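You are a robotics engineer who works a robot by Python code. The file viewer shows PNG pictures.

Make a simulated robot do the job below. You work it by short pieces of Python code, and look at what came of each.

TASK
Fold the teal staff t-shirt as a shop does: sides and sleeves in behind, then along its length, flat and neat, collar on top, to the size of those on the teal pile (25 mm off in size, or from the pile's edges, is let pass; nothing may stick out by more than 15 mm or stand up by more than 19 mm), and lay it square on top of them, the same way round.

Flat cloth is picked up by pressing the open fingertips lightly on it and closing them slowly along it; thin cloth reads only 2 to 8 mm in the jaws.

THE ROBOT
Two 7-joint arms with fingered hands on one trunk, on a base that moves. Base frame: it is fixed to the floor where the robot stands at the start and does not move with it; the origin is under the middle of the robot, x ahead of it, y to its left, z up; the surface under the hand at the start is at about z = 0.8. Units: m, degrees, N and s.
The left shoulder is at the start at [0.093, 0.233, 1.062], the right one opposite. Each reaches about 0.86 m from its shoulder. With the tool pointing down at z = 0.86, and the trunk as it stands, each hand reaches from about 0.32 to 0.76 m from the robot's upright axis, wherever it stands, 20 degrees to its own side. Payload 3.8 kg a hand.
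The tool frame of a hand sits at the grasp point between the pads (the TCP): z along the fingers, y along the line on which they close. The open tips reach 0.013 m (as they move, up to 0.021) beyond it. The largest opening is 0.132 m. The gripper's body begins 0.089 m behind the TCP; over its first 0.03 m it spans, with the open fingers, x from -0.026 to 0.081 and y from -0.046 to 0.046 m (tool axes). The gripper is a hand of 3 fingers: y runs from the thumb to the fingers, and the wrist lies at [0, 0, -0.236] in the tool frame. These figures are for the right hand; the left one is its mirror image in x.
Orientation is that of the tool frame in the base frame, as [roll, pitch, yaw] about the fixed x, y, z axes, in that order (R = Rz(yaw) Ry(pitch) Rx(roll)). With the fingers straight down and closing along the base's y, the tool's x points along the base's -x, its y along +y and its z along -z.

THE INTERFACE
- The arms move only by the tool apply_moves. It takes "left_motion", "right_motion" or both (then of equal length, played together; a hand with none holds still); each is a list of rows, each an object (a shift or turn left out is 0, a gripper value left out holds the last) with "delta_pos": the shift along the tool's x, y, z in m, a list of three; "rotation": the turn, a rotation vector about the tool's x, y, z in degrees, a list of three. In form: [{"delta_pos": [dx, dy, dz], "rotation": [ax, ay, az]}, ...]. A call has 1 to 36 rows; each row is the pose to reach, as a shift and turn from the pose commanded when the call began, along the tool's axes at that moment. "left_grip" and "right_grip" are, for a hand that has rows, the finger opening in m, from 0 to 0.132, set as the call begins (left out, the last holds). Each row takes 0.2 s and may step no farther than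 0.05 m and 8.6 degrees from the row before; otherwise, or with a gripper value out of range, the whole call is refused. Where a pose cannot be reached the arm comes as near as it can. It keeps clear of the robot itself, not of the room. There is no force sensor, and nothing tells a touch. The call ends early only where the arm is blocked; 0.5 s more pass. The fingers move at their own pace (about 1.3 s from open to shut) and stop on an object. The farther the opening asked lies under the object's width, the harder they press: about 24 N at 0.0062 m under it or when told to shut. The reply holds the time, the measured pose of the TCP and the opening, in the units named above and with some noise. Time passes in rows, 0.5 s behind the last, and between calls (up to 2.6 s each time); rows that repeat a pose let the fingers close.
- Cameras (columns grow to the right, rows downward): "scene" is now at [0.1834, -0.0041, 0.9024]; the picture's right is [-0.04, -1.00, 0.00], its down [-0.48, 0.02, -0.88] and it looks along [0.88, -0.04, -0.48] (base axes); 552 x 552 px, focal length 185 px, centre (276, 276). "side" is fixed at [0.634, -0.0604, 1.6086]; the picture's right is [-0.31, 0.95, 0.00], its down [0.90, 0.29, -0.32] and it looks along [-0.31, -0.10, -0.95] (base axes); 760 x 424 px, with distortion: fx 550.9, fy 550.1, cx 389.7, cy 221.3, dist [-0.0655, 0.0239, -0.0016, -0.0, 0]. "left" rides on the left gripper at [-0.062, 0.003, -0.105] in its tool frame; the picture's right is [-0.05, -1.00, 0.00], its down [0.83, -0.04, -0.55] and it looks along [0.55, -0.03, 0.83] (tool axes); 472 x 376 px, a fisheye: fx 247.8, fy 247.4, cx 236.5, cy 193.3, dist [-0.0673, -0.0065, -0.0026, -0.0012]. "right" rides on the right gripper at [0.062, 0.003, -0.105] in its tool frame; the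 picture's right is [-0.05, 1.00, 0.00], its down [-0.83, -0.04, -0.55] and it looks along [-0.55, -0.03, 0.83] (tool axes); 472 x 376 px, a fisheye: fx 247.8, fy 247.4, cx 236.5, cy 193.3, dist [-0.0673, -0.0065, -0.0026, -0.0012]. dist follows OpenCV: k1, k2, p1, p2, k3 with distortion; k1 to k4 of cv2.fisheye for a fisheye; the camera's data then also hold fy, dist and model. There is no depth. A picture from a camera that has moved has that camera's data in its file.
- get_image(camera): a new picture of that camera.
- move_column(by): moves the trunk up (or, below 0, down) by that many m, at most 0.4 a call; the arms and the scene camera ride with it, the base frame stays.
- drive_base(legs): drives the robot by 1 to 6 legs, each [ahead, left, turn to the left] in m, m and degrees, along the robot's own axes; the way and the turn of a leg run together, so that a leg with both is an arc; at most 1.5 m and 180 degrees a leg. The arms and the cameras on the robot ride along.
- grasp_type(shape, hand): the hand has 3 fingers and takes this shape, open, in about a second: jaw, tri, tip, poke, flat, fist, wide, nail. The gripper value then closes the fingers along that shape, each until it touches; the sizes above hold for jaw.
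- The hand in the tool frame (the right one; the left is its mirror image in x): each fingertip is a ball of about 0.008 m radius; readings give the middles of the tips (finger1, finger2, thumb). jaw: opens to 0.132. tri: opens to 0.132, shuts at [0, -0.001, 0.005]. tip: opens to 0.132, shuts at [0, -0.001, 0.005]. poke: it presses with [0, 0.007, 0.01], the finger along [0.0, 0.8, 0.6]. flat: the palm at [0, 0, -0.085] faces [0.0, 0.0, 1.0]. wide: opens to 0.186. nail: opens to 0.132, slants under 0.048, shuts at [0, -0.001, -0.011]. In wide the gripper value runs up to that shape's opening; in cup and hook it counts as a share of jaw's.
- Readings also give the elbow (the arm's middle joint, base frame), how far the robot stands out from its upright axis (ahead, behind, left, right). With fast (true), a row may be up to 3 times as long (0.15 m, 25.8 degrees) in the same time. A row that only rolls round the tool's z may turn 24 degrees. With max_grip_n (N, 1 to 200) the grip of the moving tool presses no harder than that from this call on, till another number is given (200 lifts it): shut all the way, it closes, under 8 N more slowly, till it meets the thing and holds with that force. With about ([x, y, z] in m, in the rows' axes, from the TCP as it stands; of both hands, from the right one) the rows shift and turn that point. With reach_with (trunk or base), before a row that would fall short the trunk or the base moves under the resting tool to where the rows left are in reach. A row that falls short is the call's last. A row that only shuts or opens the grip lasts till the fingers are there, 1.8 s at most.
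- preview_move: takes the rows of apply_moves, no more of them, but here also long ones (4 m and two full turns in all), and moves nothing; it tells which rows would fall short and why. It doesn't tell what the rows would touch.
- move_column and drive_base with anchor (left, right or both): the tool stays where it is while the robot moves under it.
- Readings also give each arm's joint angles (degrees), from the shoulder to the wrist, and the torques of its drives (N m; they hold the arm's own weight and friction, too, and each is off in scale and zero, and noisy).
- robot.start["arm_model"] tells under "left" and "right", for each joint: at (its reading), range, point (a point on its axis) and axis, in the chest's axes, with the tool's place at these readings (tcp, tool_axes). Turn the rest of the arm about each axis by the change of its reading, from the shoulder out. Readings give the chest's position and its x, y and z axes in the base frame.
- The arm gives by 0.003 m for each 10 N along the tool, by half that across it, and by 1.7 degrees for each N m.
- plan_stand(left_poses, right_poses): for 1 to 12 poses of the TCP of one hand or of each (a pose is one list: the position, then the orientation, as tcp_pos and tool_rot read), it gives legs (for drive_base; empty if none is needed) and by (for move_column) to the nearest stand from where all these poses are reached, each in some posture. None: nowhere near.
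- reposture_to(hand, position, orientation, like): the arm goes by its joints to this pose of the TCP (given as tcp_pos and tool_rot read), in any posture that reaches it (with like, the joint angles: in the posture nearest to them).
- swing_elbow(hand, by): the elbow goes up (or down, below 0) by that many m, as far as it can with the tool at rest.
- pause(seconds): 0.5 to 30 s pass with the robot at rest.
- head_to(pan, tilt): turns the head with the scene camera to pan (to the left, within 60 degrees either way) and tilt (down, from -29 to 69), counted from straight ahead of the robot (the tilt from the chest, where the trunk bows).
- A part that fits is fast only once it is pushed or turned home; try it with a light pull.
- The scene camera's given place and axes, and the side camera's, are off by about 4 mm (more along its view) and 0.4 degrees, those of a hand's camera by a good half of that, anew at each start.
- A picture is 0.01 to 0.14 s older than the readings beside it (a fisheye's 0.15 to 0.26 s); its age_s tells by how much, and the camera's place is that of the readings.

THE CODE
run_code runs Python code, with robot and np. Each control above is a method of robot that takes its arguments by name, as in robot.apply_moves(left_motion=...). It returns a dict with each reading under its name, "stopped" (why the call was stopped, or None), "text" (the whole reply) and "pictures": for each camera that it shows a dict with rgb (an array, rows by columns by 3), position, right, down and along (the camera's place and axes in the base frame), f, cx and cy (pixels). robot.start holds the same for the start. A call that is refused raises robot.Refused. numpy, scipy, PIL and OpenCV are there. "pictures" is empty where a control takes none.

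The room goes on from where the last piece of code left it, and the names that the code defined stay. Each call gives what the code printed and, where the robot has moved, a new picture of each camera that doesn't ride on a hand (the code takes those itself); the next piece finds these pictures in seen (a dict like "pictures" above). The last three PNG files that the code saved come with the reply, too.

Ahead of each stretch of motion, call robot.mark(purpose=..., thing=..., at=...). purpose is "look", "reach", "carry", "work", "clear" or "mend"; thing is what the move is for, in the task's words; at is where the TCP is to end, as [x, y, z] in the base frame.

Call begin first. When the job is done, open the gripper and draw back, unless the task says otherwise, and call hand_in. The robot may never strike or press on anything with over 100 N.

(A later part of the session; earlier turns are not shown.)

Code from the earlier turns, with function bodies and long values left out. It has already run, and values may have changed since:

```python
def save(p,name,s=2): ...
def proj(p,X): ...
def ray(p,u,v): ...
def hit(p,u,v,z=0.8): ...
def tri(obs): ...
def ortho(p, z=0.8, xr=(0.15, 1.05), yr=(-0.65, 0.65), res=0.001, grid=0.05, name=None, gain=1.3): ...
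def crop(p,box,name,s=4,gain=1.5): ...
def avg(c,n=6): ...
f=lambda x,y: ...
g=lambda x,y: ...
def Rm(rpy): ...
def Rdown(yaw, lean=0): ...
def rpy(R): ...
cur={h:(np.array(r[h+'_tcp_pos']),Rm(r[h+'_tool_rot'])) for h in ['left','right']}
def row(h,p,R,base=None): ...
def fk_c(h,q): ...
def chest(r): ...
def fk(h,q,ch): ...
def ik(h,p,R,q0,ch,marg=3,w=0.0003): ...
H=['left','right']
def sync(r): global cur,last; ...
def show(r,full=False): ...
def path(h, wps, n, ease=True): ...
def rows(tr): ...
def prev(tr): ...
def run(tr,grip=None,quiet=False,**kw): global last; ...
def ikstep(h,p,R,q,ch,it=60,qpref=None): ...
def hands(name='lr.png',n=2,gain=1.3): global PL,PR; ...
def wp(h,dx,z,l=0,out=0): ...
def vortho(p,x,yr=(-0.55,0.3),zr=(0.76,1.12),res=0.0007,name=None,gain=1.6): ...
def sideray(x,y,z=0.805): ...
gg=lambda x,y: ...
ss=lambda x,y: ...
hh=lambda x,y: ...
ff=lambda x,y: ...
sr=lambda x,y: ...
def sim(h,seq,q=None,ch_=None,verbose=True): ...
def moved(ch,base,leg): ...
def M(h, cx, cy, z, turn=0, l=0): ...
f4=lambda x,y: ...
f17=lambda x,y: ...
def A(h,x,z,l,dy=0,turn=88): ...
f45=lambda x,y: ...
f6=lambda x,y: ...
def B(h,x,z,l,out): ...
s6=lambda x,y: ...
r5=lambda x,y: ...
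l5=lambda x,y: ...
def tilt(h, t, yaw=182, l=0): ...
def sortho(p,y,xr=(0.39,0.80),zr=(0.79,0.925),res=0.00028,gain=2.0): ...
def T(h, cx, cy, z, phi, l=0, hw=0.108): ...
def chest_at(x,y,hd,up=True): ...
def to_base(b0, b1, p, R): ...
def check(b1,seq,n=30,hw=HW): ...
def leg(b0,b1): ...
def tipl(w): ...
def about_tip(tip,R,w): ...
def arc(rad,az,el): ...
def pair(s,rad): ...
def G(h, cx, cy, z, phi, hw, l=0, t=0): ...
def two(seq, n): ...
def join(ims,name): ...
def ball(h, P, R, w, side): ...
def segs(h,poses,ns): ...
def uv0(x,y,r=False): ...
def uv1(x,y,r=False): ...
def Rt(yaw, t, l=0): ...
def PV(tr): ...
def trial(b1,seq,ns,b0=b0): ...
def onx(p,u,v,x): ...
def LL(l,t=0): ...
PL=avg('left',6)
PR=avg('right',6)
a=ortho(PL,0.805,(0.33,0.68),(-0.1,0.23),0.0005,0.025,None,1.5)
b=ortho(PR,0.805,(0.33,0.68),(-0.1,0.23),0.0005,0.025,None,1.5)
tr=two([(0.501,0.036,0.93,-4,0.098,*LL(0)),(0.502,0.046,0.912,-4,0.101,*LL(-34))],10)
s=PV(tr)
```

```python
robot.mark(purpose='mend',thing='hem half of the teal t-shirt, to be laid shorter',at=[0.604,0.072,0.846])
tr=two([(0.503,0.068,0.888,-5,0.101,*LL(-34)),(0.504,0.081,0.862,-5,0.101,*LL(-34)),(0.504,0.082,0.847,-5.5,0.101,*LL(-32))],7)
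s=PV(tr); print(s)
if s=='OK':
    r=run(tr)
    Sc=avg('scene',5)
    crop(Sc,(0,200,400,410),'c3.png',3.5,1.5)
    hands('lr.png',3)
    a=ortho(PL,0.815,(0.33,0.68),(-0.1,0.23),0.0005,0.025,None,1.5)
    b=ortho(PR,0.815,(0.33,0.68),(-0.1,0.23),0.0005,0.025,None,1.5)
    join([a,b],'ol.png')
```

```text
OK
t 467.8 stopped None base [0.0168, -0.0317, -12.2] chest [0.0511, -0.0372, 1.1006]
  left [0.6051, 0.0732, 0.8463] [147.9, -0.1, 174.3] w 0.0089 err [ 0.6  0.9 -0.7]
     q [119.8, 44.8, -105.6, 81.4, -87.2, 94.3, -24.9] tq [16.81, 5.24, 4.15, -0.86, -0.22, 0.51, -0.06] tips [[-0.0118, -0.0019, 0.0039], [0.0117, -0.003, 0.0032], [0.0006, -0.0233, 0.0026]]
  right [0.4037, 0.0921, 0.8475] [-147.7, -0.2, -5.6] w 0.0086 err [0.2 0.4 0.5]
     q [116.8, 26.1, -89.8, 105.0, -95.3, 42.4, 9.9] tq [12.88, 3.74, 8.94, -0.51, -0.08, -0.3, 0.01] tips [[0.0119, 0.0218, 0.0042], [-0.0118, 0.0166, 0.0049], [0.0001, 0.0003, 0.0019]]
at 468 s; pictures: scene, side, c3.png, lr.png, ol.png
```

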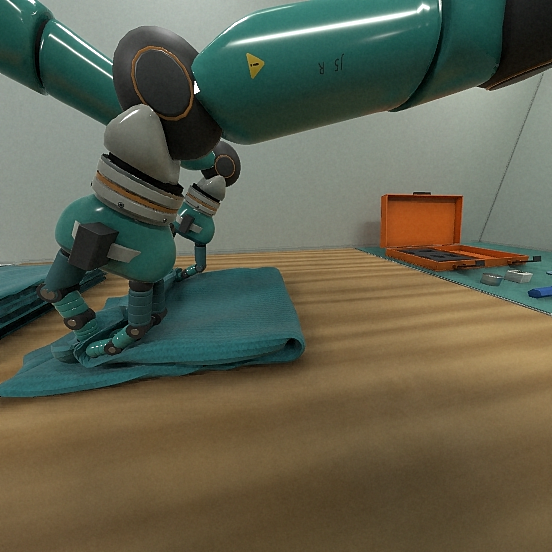

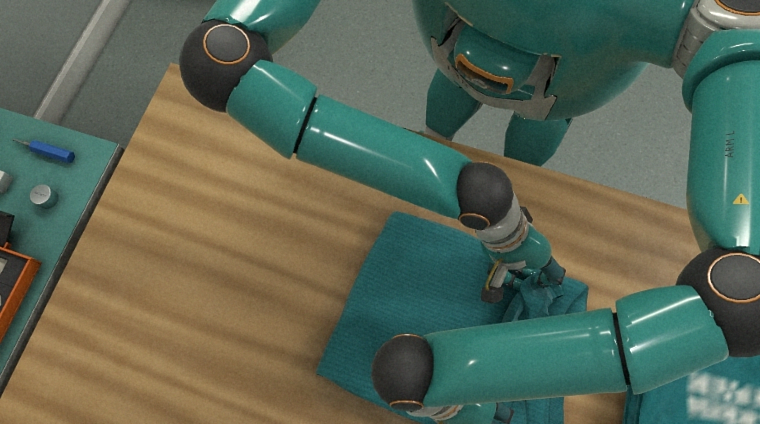

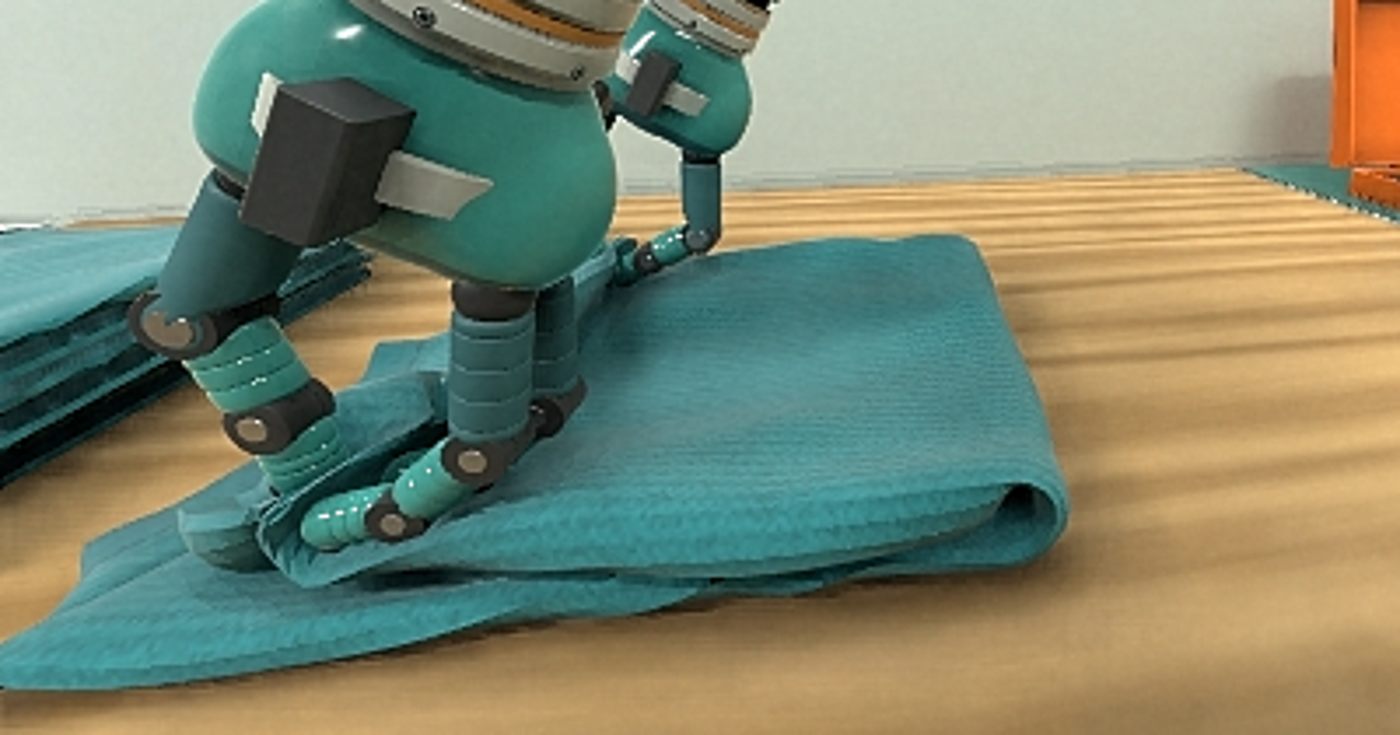

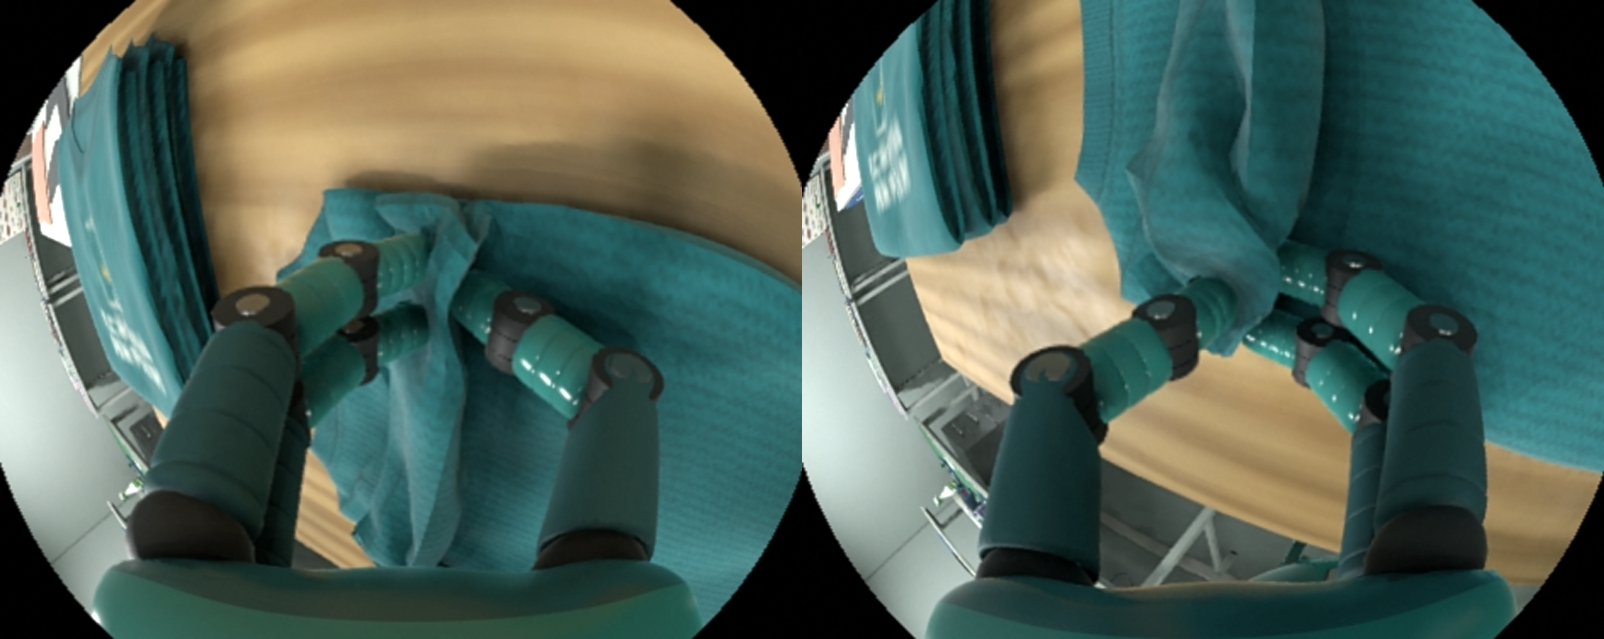

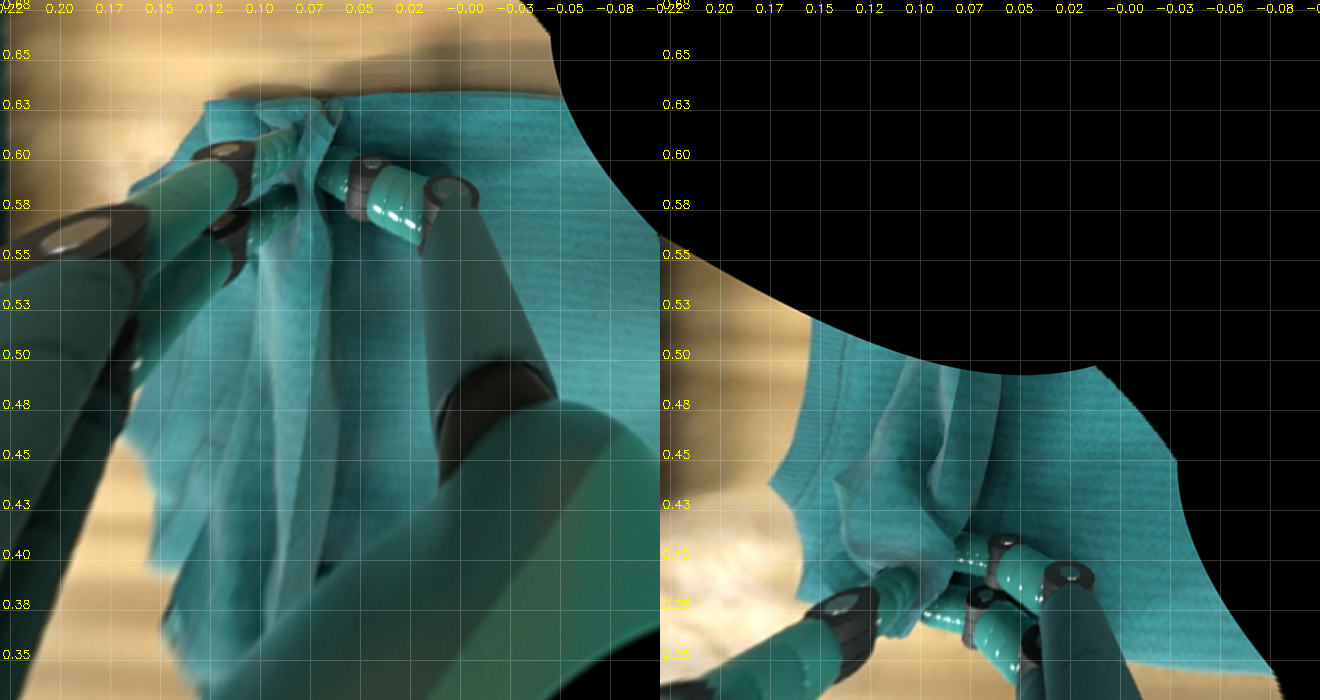

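```python
robot.mark(purpose='clear',thing='hem of the teal t-shirt',at=[0.602,0.035,0.89])
r=run({h:[cur[h]]*2 for h in H},grip=0.034,quiet=True)
tr=two([(0.502,0.06,0.862,-5.5,0.101,*LL(-22)),(0.50,0.045,0.888,-5,0.101,*LL(10))],8)
s=PV(tr); print(s)
if s=='OK':
    r=run(tr)
    Sc=avg('scene',5)
    crop(Sc,(0,200,400,410),'c3.png',3.5,1.5)
    hands('lr.png',3)
    a=ortho(PL,0.812,(0.33,0.68),(-0.1,0.23),0.0005,0.025,None,1.5)
    b=ortho(PR,0.812,(0.33,0.68),(-0.1,0.23),0.0005,0.025,None,1.5)
    join([a,b],'ol.png')
```

```text
OK
t 471.2 stopped None base [0.0168, -0.0317, -12.2] chest [0.0512, -0.0372, 1.1006]
  left [0.6011, 0.036, 0.8873] [-169.8, -0.1, 174.8] w 0.0347 err [ 0.5 -0.2 -0.7]
     q [112.9, 67.7, -88.1, 92.6, -73.2, 71.9, -36.4] tq [15.06, 5.48, 5.49, -0.58, 0.18, 0.08, -0.11] tips [[-0.0118, 0.0253, 0.0049], [0.0125, 0.0249, 0.0048], [-0.0001, -0.0257, 0.0039]]
  right [0.3994, 0.0537, 0.8883] [169.8, -0.2, -4.8] w 0.033 err [ 0.  -0.1  0.3]
     q [134.8, 7.1, -90.9, 80.1, -70.1, 83.6, -0.2] tq [11.49, 7.39, 7.38, -1.56, 0.06, 0.25, -0.01] tips [[0.012, 0.0254, 0.0054], [-0.0118, 0.0253, 0.0069], [-0.0007, -0.0262, 0.004]]
at 471 s; pictures: scene, side, c3.png, lr.png, ol.png
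```

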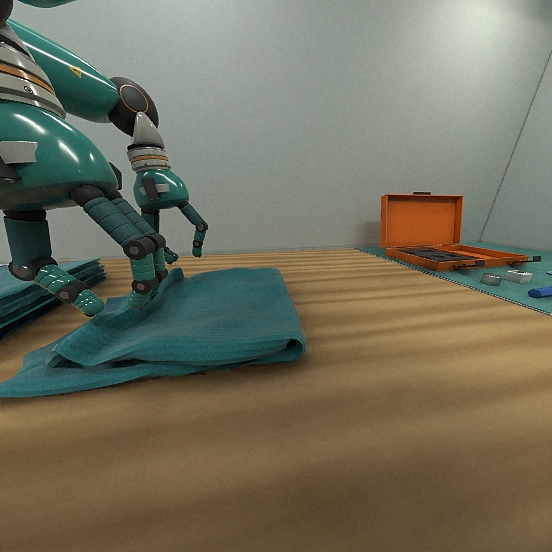

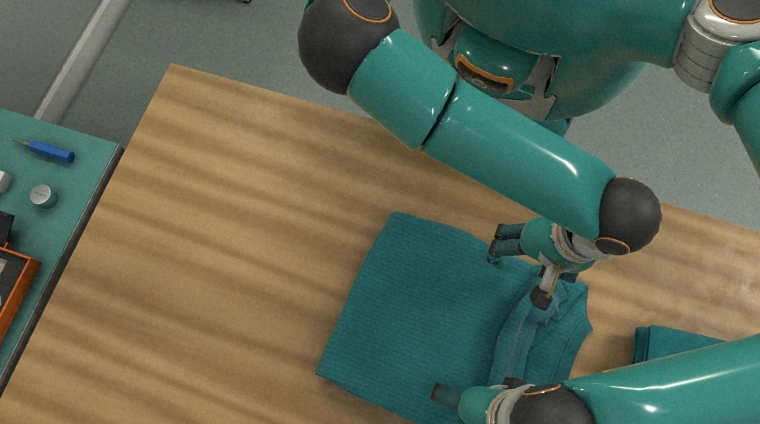

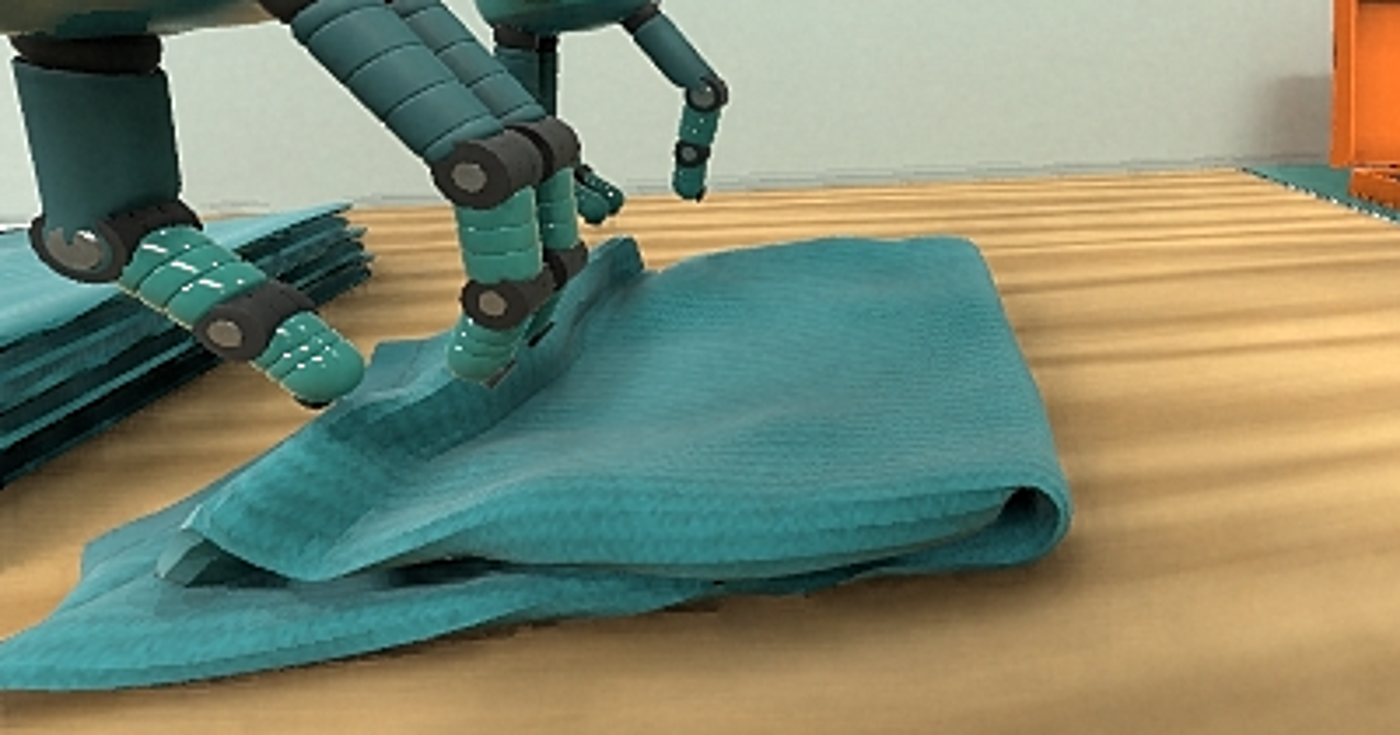

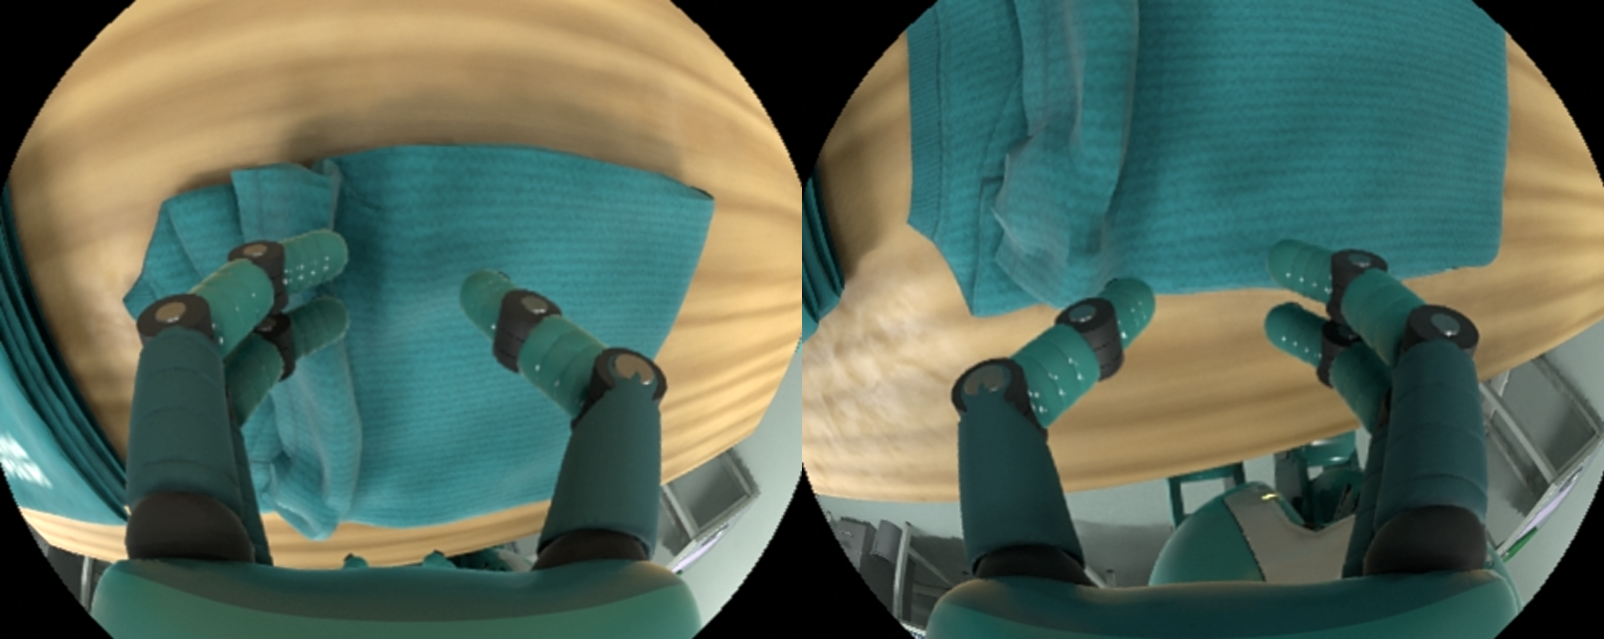

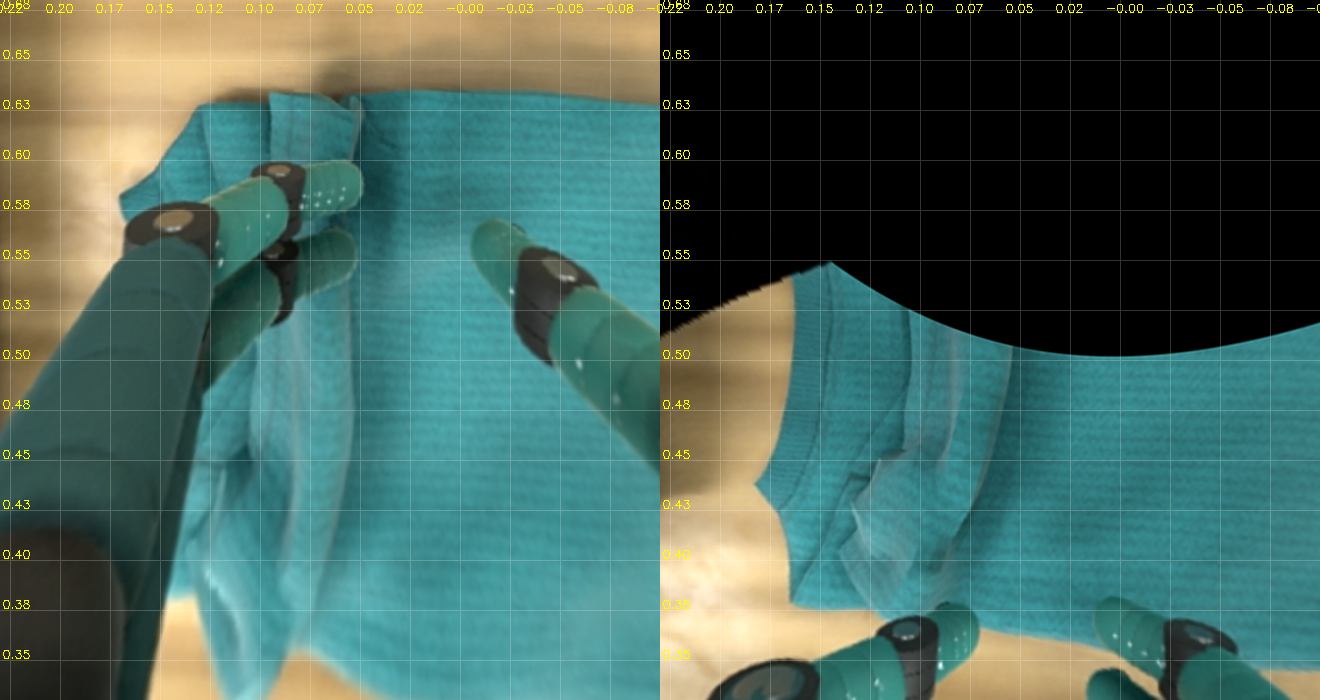

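```python
robot.mark(purpose='work',thing='pleat in the hem of the teal t-shirt',at=[0.60,0.105,0.865])
RL=Rdown(85,-14); RR=Rdown(-95,14); w=0.034
tr={'left':segs('left',[ball('left',(0.597,0.025,0.860),RL,w,1),ball('left',(0.597,0.022,0.838),RL,w,1),ball('left',(0.60,0.08,0.834),RL,w,1),ball('left',(0.602,0.125,0.8305),RL,w,1),ball('left',(0.603,0.132,0.862),RL,w,1)],[3,2,4,3,3]),
    'right':segs('right',[ball('right',(0.41,0.045,0.860),RR,w,-1),ball('right',(0.412,0.042,0.839),RR,w,-1),ball('right',(0.415,0.10,0.836),RR,w,-1),ball('right',(0.417,0.15,0.833),RR,w,-1),ball('right',(0.412,0.157,0.862),RR,w,-1)],[3,2,4,3,3])}
s=PV(tr); print(s)
if s=='OK':
    r=run(tr)
    Sc=avg('scene',5)
    crop(Sc,(0,200,400,410),'c3.png',3.5,1.5)
    hands('lr.png',3)
    a=ortho(PL,0.812,(0.33,0.68),(-0.1,0.23),0.0005,0.025,None,1.5)
    b=ortho(PR,0.812,(0.33,0.68),(-0.1,0.23),0.0005,0.025,None,1.5)
    join([a,b],'ol.png')
```

```text
OK
t 474.7 stopped None base [0.0168, -0.0317, -12.2] chest [0.0514, -0.0373, 1.0998]
  left [0.6013, 0.1093, 0.8744] [-166.0, -0.1, 174.9] w 0.0349 err [ 0.4  0.7 -0.3]
     q [107.3, 79.0, -86.7, 95.5, -70.3, 68.6, -46.8] tq [13.15, 5.19, 5.68, -0.25, 0.21, 0.06, 0.01] tips [[-0.0118, 0.0253, 0.0049], [0.0125, 0.0249, 0.0048], [-0.0001, -0.0257, 0.0039]]
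  right [0.4092, 0.1345, 0.8729] [166.1, 0.0, -4.8] w 0.0337 err [-0.7  0.9 -0. ]
     q [135.6, -14.6, -90.8, 46.5, -68.8, 91.8, -11.2] tq [11.07, 8.64, 4.98, -1.87, -0.03, 0.36, -0.02] tips [[0.012, 0.0254, 0.0054], [-0.0118, 0.0253, 0.0069], [-0.0007, -0.0262, 0.004]]
at 475 s; pictures: scene, side, c3.png, lr.png, ol.png
```

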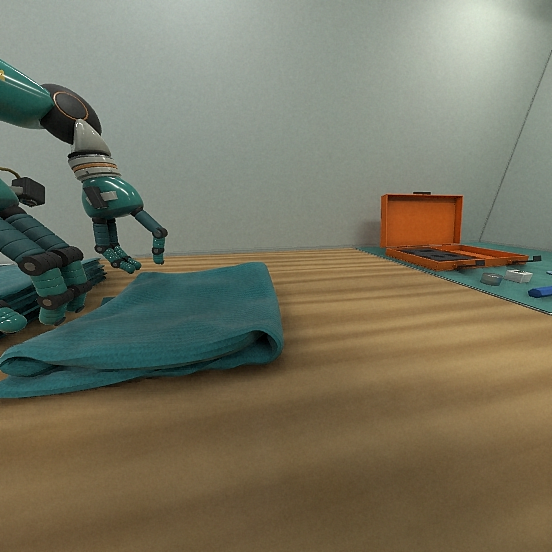

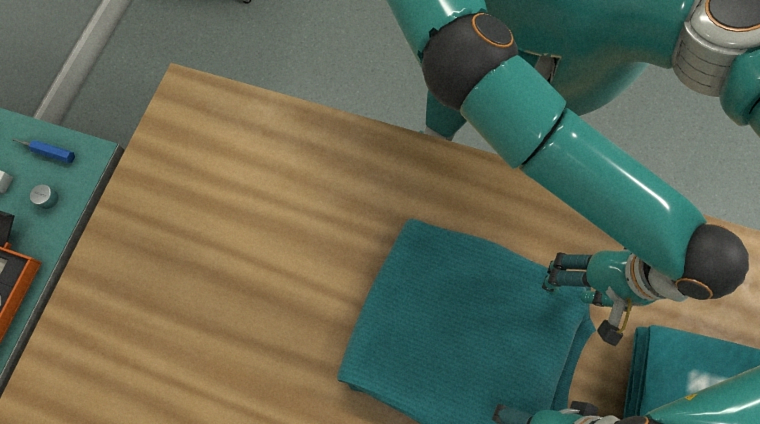

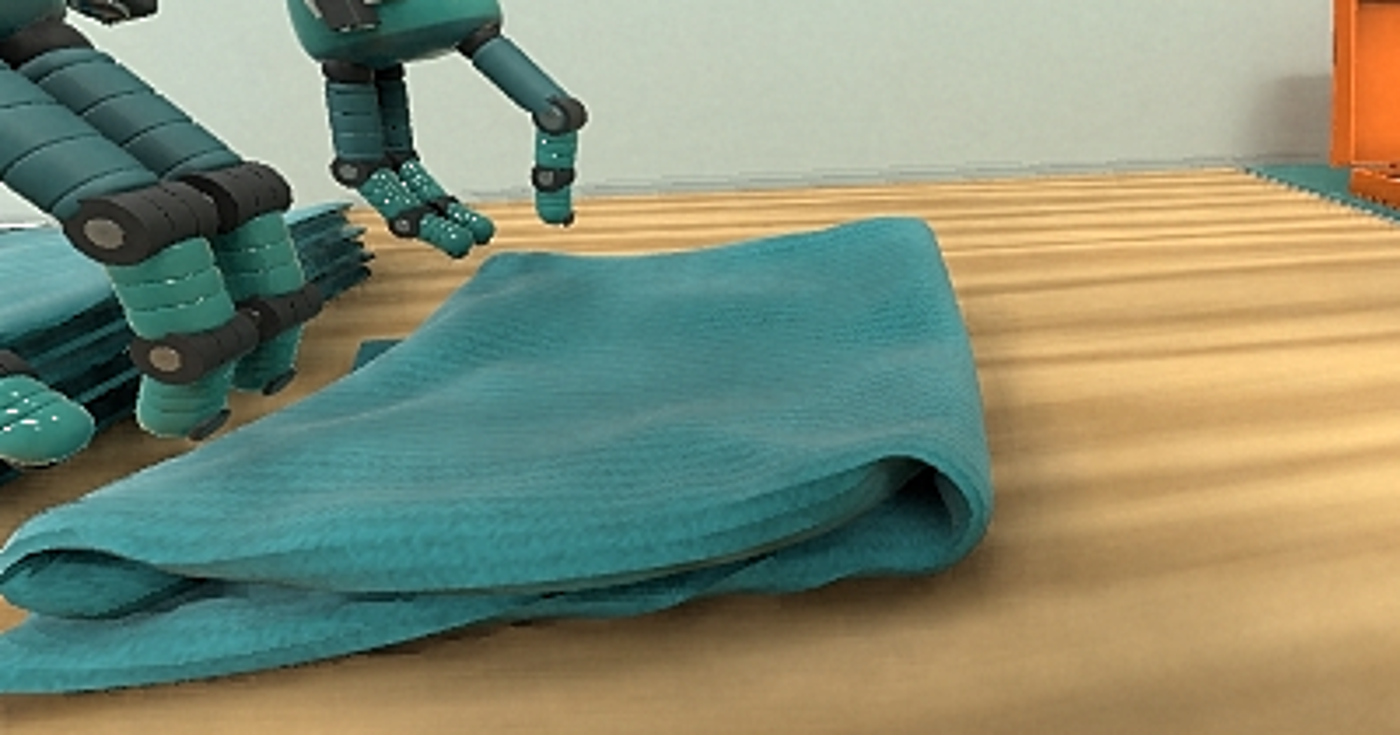

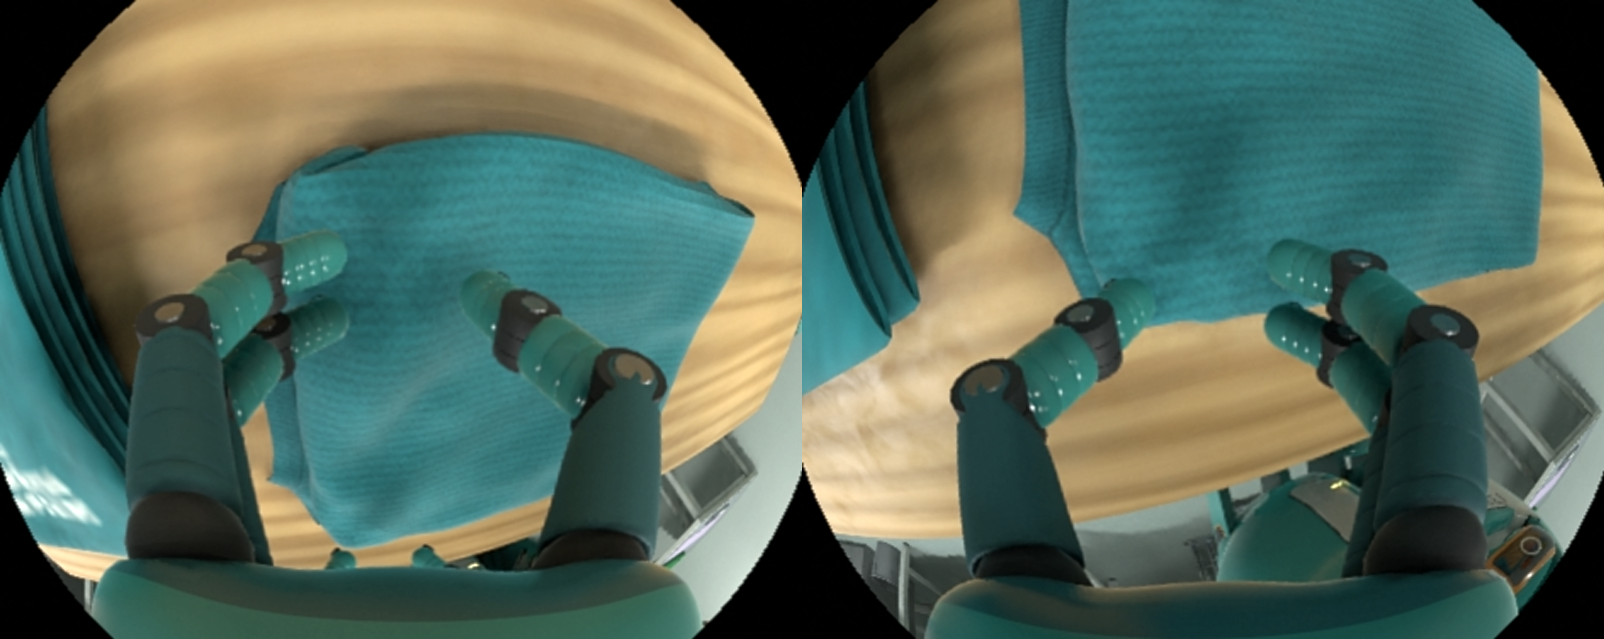

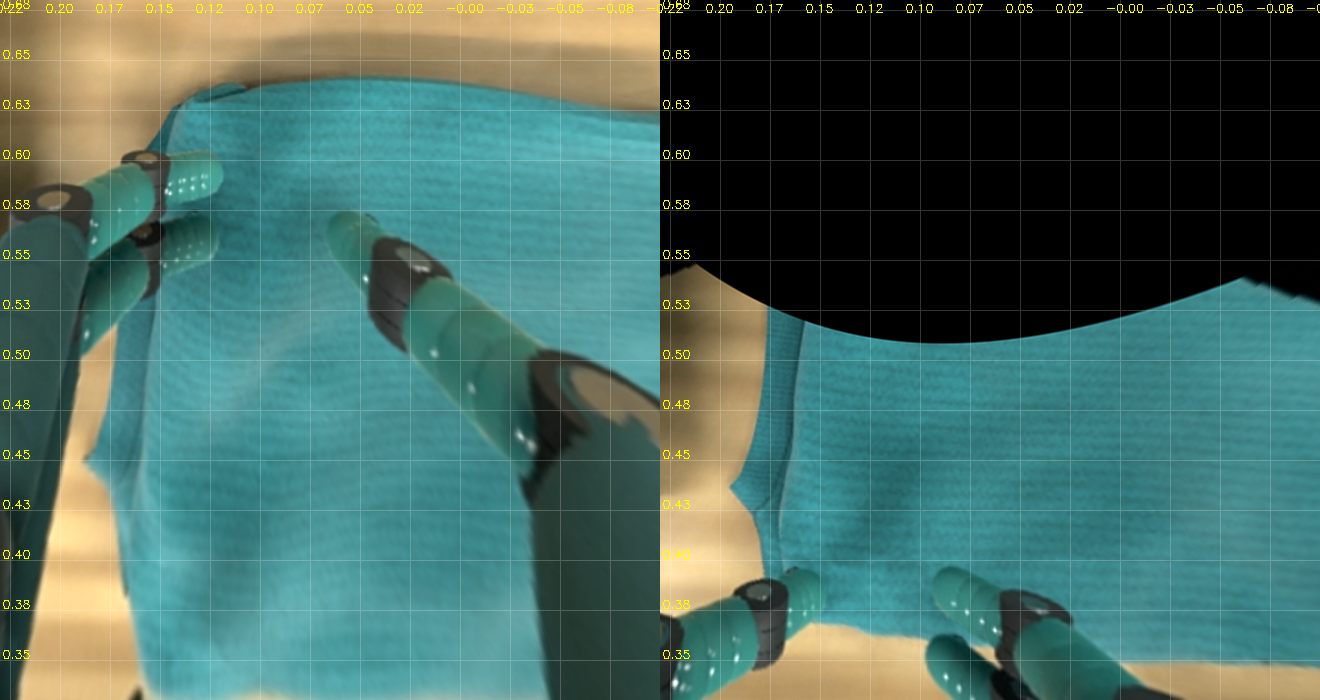

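```python
pL=np.array([0.606,0.103,0.8222]); pR=np.array([0.405,0.127,0.8207])
RL=Rdown(84,4); RR=Rdown(-96,-4)
robot.mark(purpose='mend',thing='tucked hem of the teal t-shirt',at=pL.tolist())
r=run({'left':path('left',[(pL+[0,0,0.028],RL),(pL,RL)],7),'right':path('right',[(pR+[0,0,0.028],RR),(pR,RR)],7)},grip=0.038)
r=run({h:[cur[h]]*5 for h in H},grip=0,max_grip_n=7.5)
hands('lr0.png',3); Sc=avg('scene',6); crop(Sc,(0,280,200,410),'c3.png',6,1.8)
```

```text
t 476.5 stopped None base [0.0168, -0.0317, -12.2] chest [0.0506, -0.0376, 1.1002]
  left [0.6067, 0.1036, 0.8244] [176.1, 0.4, 174.2] w 0.039 err [0.7 0.6 2.2]
     q [110.5, 66.9, -94.8, 92.8, -84.0, 74.4, -35.1] tq [12.37, 4.43, 3.61, 0.11, 0.06, -0.03, -0.06] tips [[-0.0126, 0.0282, 0.0048], [0.0121, 0.0268, 0.0048], [-0.0001, -0.0273, 0.0042]]
  right [0.4047, 0.1278, 0.8241] [-176.0, -0.1, -6.0] w 0.0378 err [-0.3  0.8  3.4]
     q [127.5, 1.2, -92.1, 75.0, -77.2, 68.1, 1.6] tq [10.01, 3.9, 4.37, -0.86, 0.08, -0.03, -0.03] tips [[0.0119, 0.0263, 0.0035], [-0.0123, 0.0261, 0.0057], [-0.0002, -0.028, 0.0036]]
t 478.0 stopped None base [0.0168, -0.0317, -12.2] chest [0.0506, -0.0374, 1.1]
  left [0.6071, 0.1041, 0.825] [176.0, 0.4, 174.3] w 0.0118 err [1.1 1.1 2.8]
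     q [110.6, 66.9, -94.8, 92.8, -84.0, 74.5, -35.1] tq [12.14, 3.69, 3.96, 0.47, 0.29, -0.31, -0.08] tips [[-0.0126, 0.0169, 0.0058], [0.0118, 0.0146, 0.0067], [-0.0008, -0.0163, 0.0045]]
  right [0.4047, 0.1277, 0.8245] [-176.0, -0.2, -6.0] w 0.0101 err [-0.3  0.7  3.8]
     q [127.6, 1.3, -92.1, 75.1, -77.2, 68.2, 1.7] tq [9.26, 4.04, 4.53, -0.8, 0.05, -0.27, -0.1] tips [[0.0118, 0.0212, 0.0053], [-0.0121, 0.0151, 0.0072], [0.0001, -0.0131, 0.0049]]
at 479 s; pictures: scene, side, lr0.png, c3.png
```

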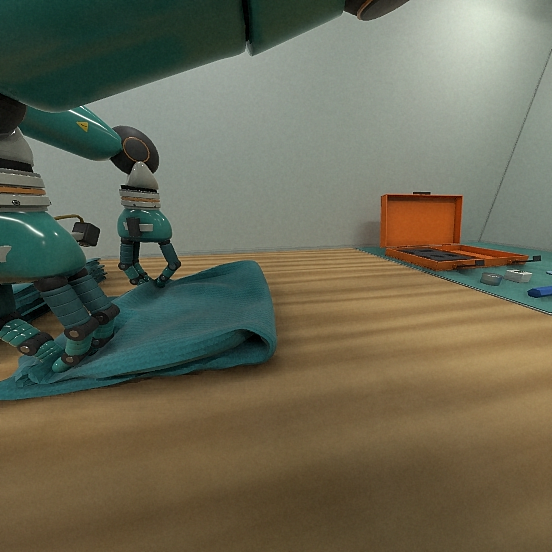

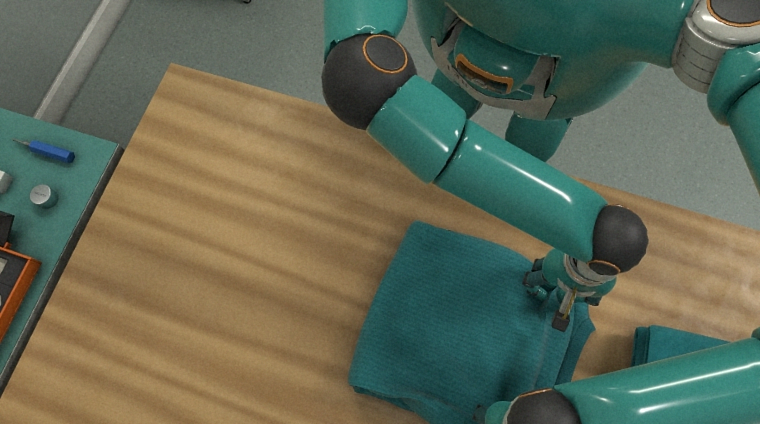

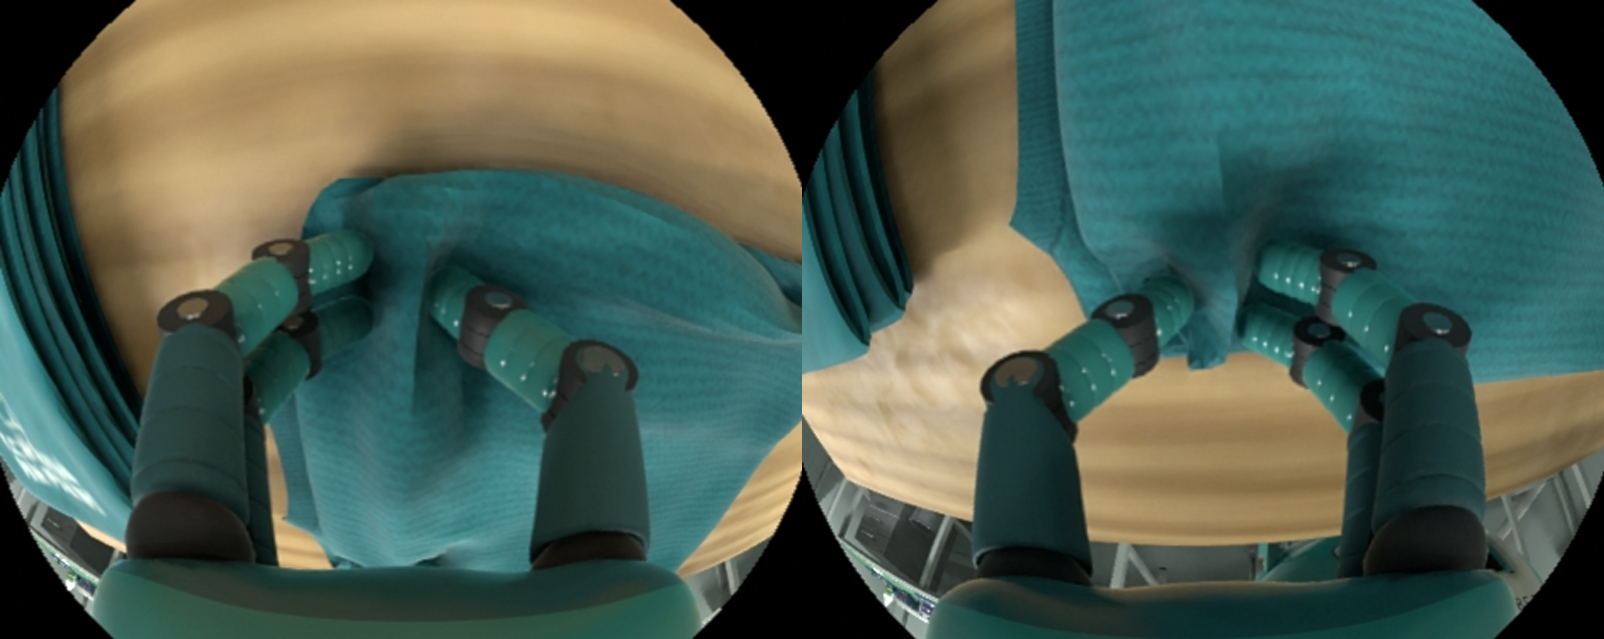

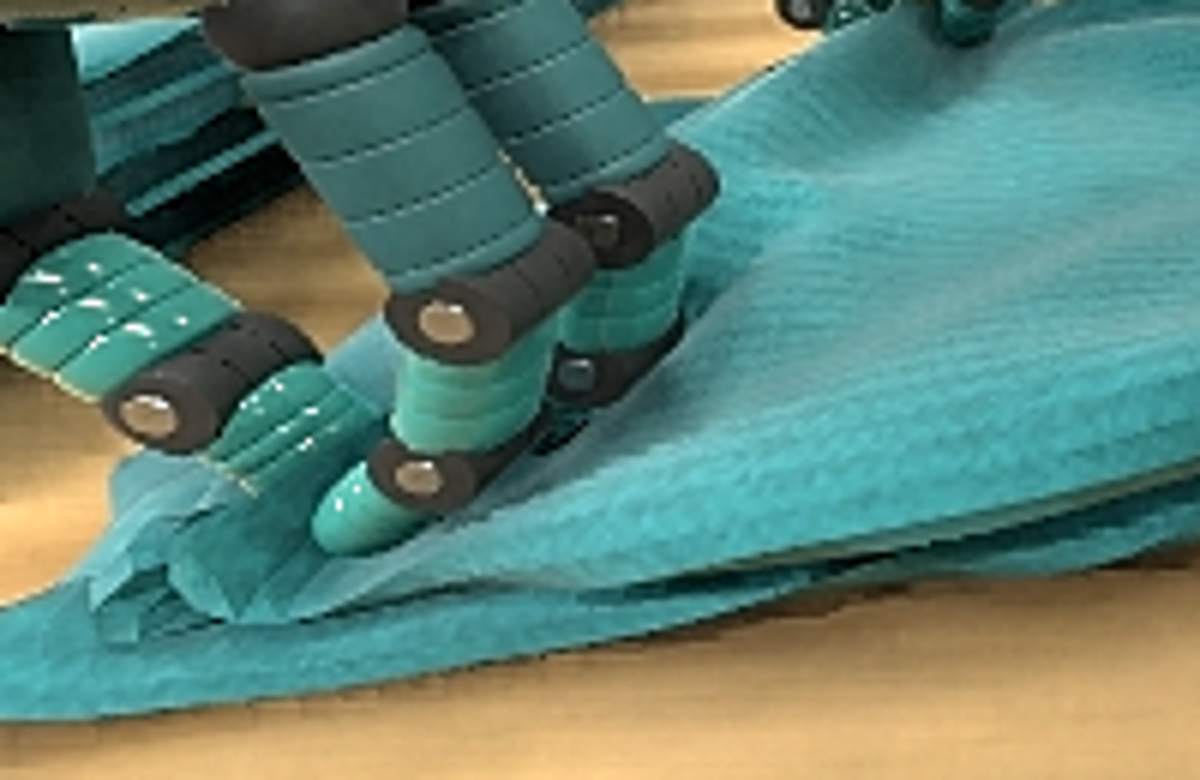

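```python
r=run({'left':path('left',[(pL+[0,0,0.002],RL)],3),'right':path('right',[(pR+[0,0,0.003],RR)],3)},grip=0,max_grip_n=9,quiet=True)
robot.mark(purpose='mend',thing='tucked hem of the teal t-shirt',at=[0.606,0.095,0.915])
tr=two([(0.5055,0.113,0.86,-6.5,0.101,*LL(-8)),(0.5055,0.105,0.915,-6.5,0.101,*LL(-18))],7)
s=PV(tr); print(s)
if s=='OK':
    r=run(tr)
    Sc=avg('scene',5)
    crop(Sc,(0,180,400,410),'c3.png',3.5,1.5)
    hands('lr.png',3)
```

```text
OK
t 484.3 stopped None base [0.0168, -0.0317, -12.2] chest [0.0514, -0.0371, 1.1003]
  left [0.6061, 0.0942, 0.915] [161.9, 0.1, 173.5] w 0.0079 err [0.2 0.6 0. ]
     q [122.8, 60.5, -96.9, 90.0, -82.8, 92.6, -31.5] tq [15.3, 3.9, 4.74, -1.08, -0.22, 0.33, -0.05] tips [[-0.0115, 0.0098, 0.0048], [0.0116, 0.0095, 0.0047], [0.0, -0.0107, 0.002]]
  right [0.4053, 0.1174, 0.9149] [-162.2, -0.2, -6.6] w 0.0078 err [ 0.2  1.  -0.1]
     q [130.7, 16.9, -85.4, 91.9, -76.9, 60.4, 5.8] tq [12.58, 5.93, 8.96, -1.26, 0.1, -0.11, -0.1] tips [[0.011, 0.0178, 0.004], [-0.0119, 0.011, 0.0039], [-0.0002, -0.0067, 0.0032]]
at 485 s; pictures: scene, side, c3.png, lr.png
```

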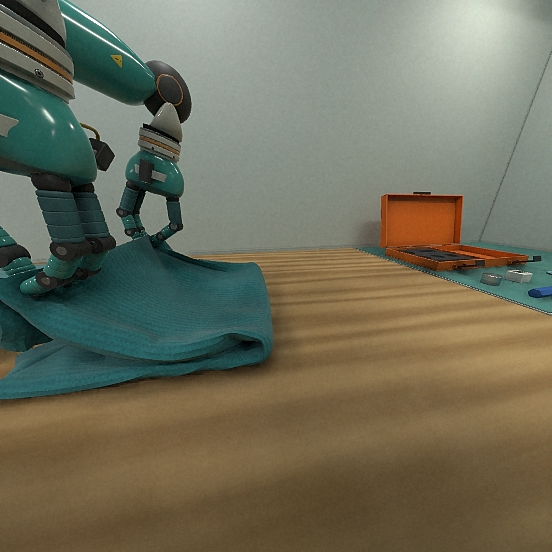

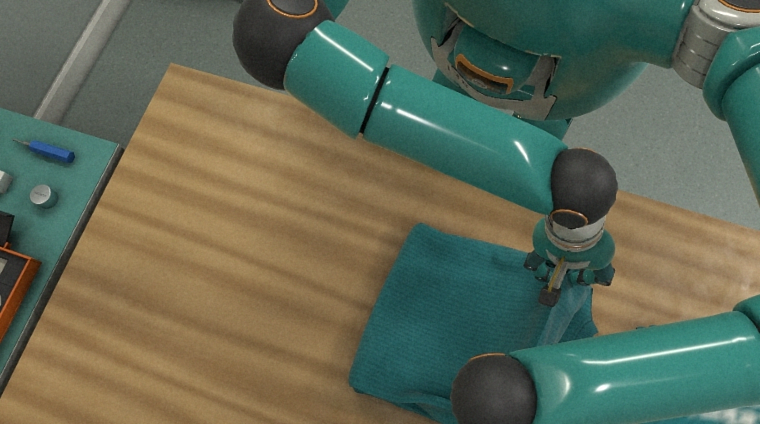

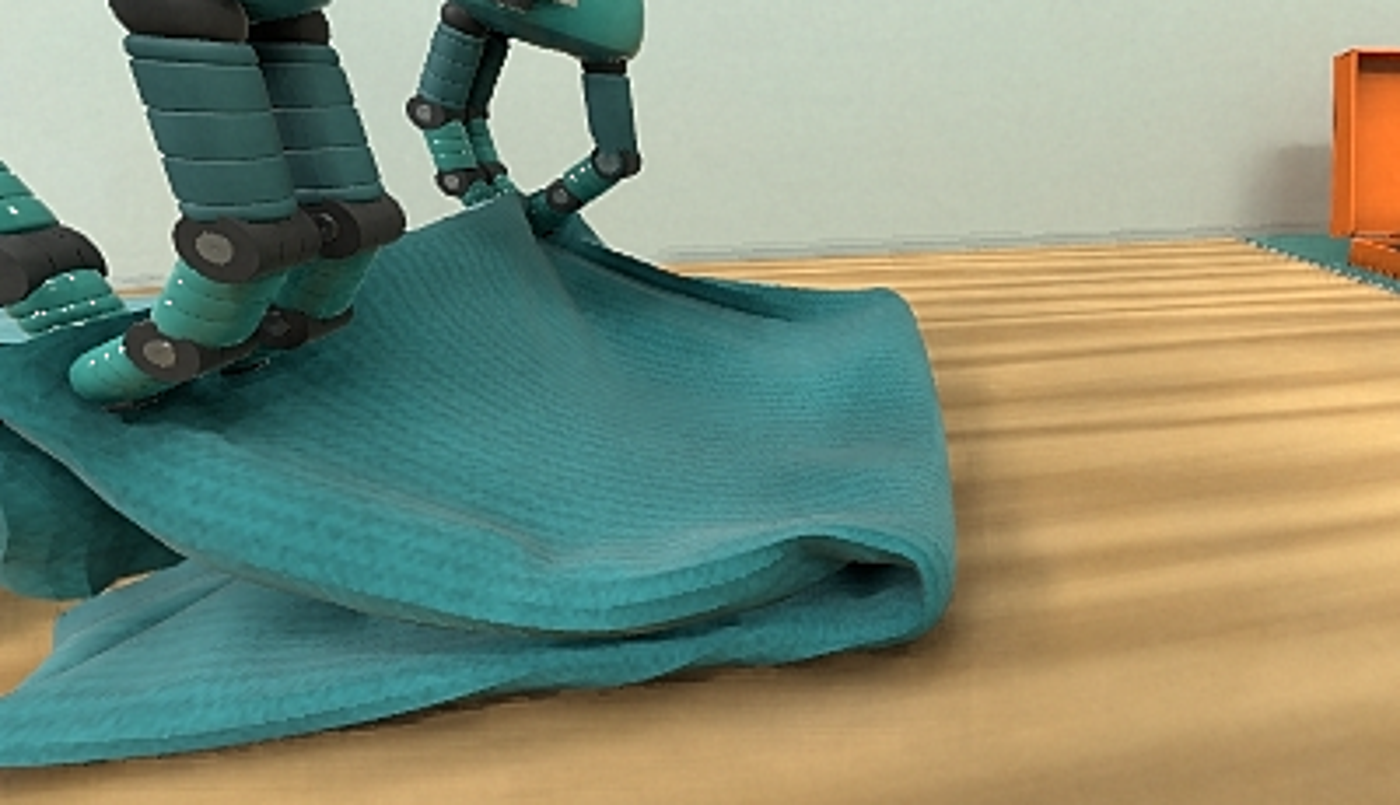

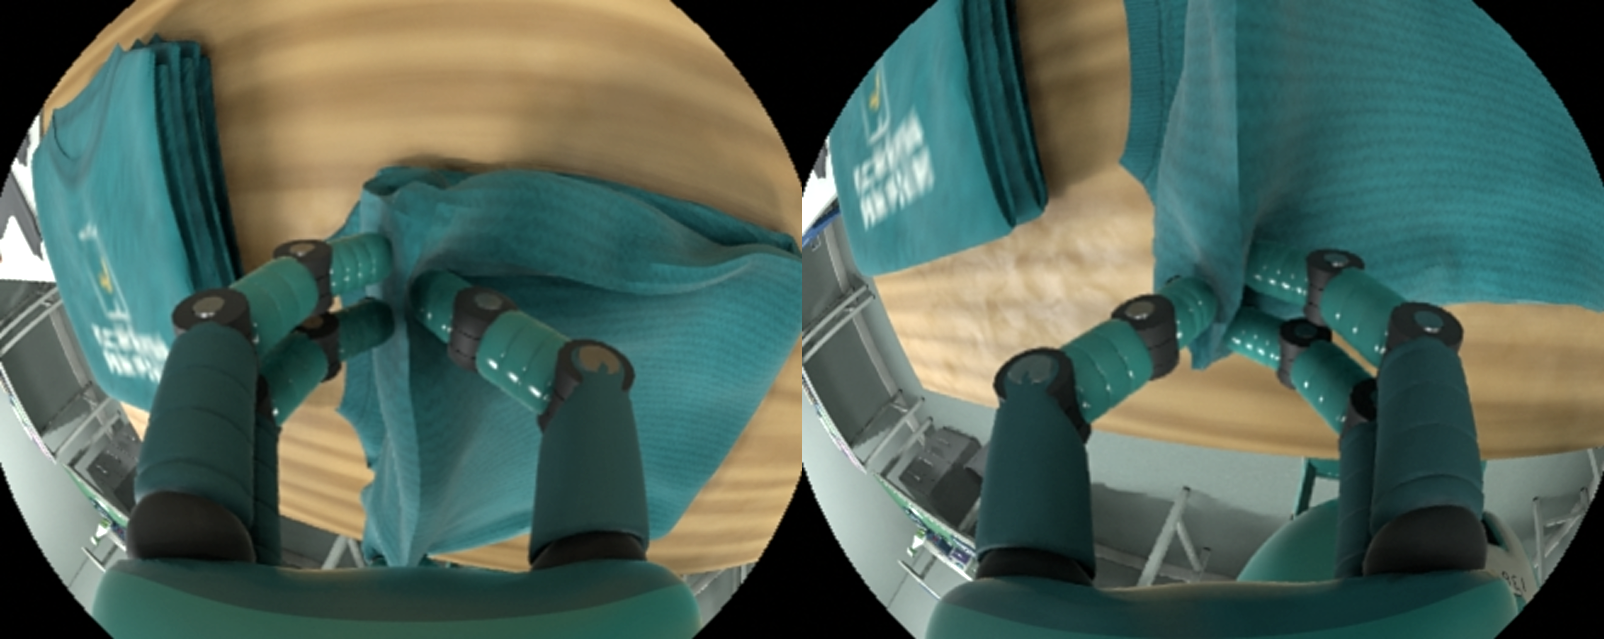

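```python
robot.mark(purpose='look',thing='hanging hem of the teal t-shirt',at=cur['left'][0].tolist())
r=robot.head_to(pan=32,tilt=22)
Sc=avg('scene',8)
crop(Sc,(60,200,440,400),'c3.png',4,1.7)
PL=avg('left',6);PR=avg('right',6)
crop(PL,(170,80,330,340),'c1.png',4,1.7)
crop(PR,(160,0,330,230),'c2.png',4,1.7)
```

```text
at 486 s; pictures: scene, side, c3.png, c1.png, c2.png
```

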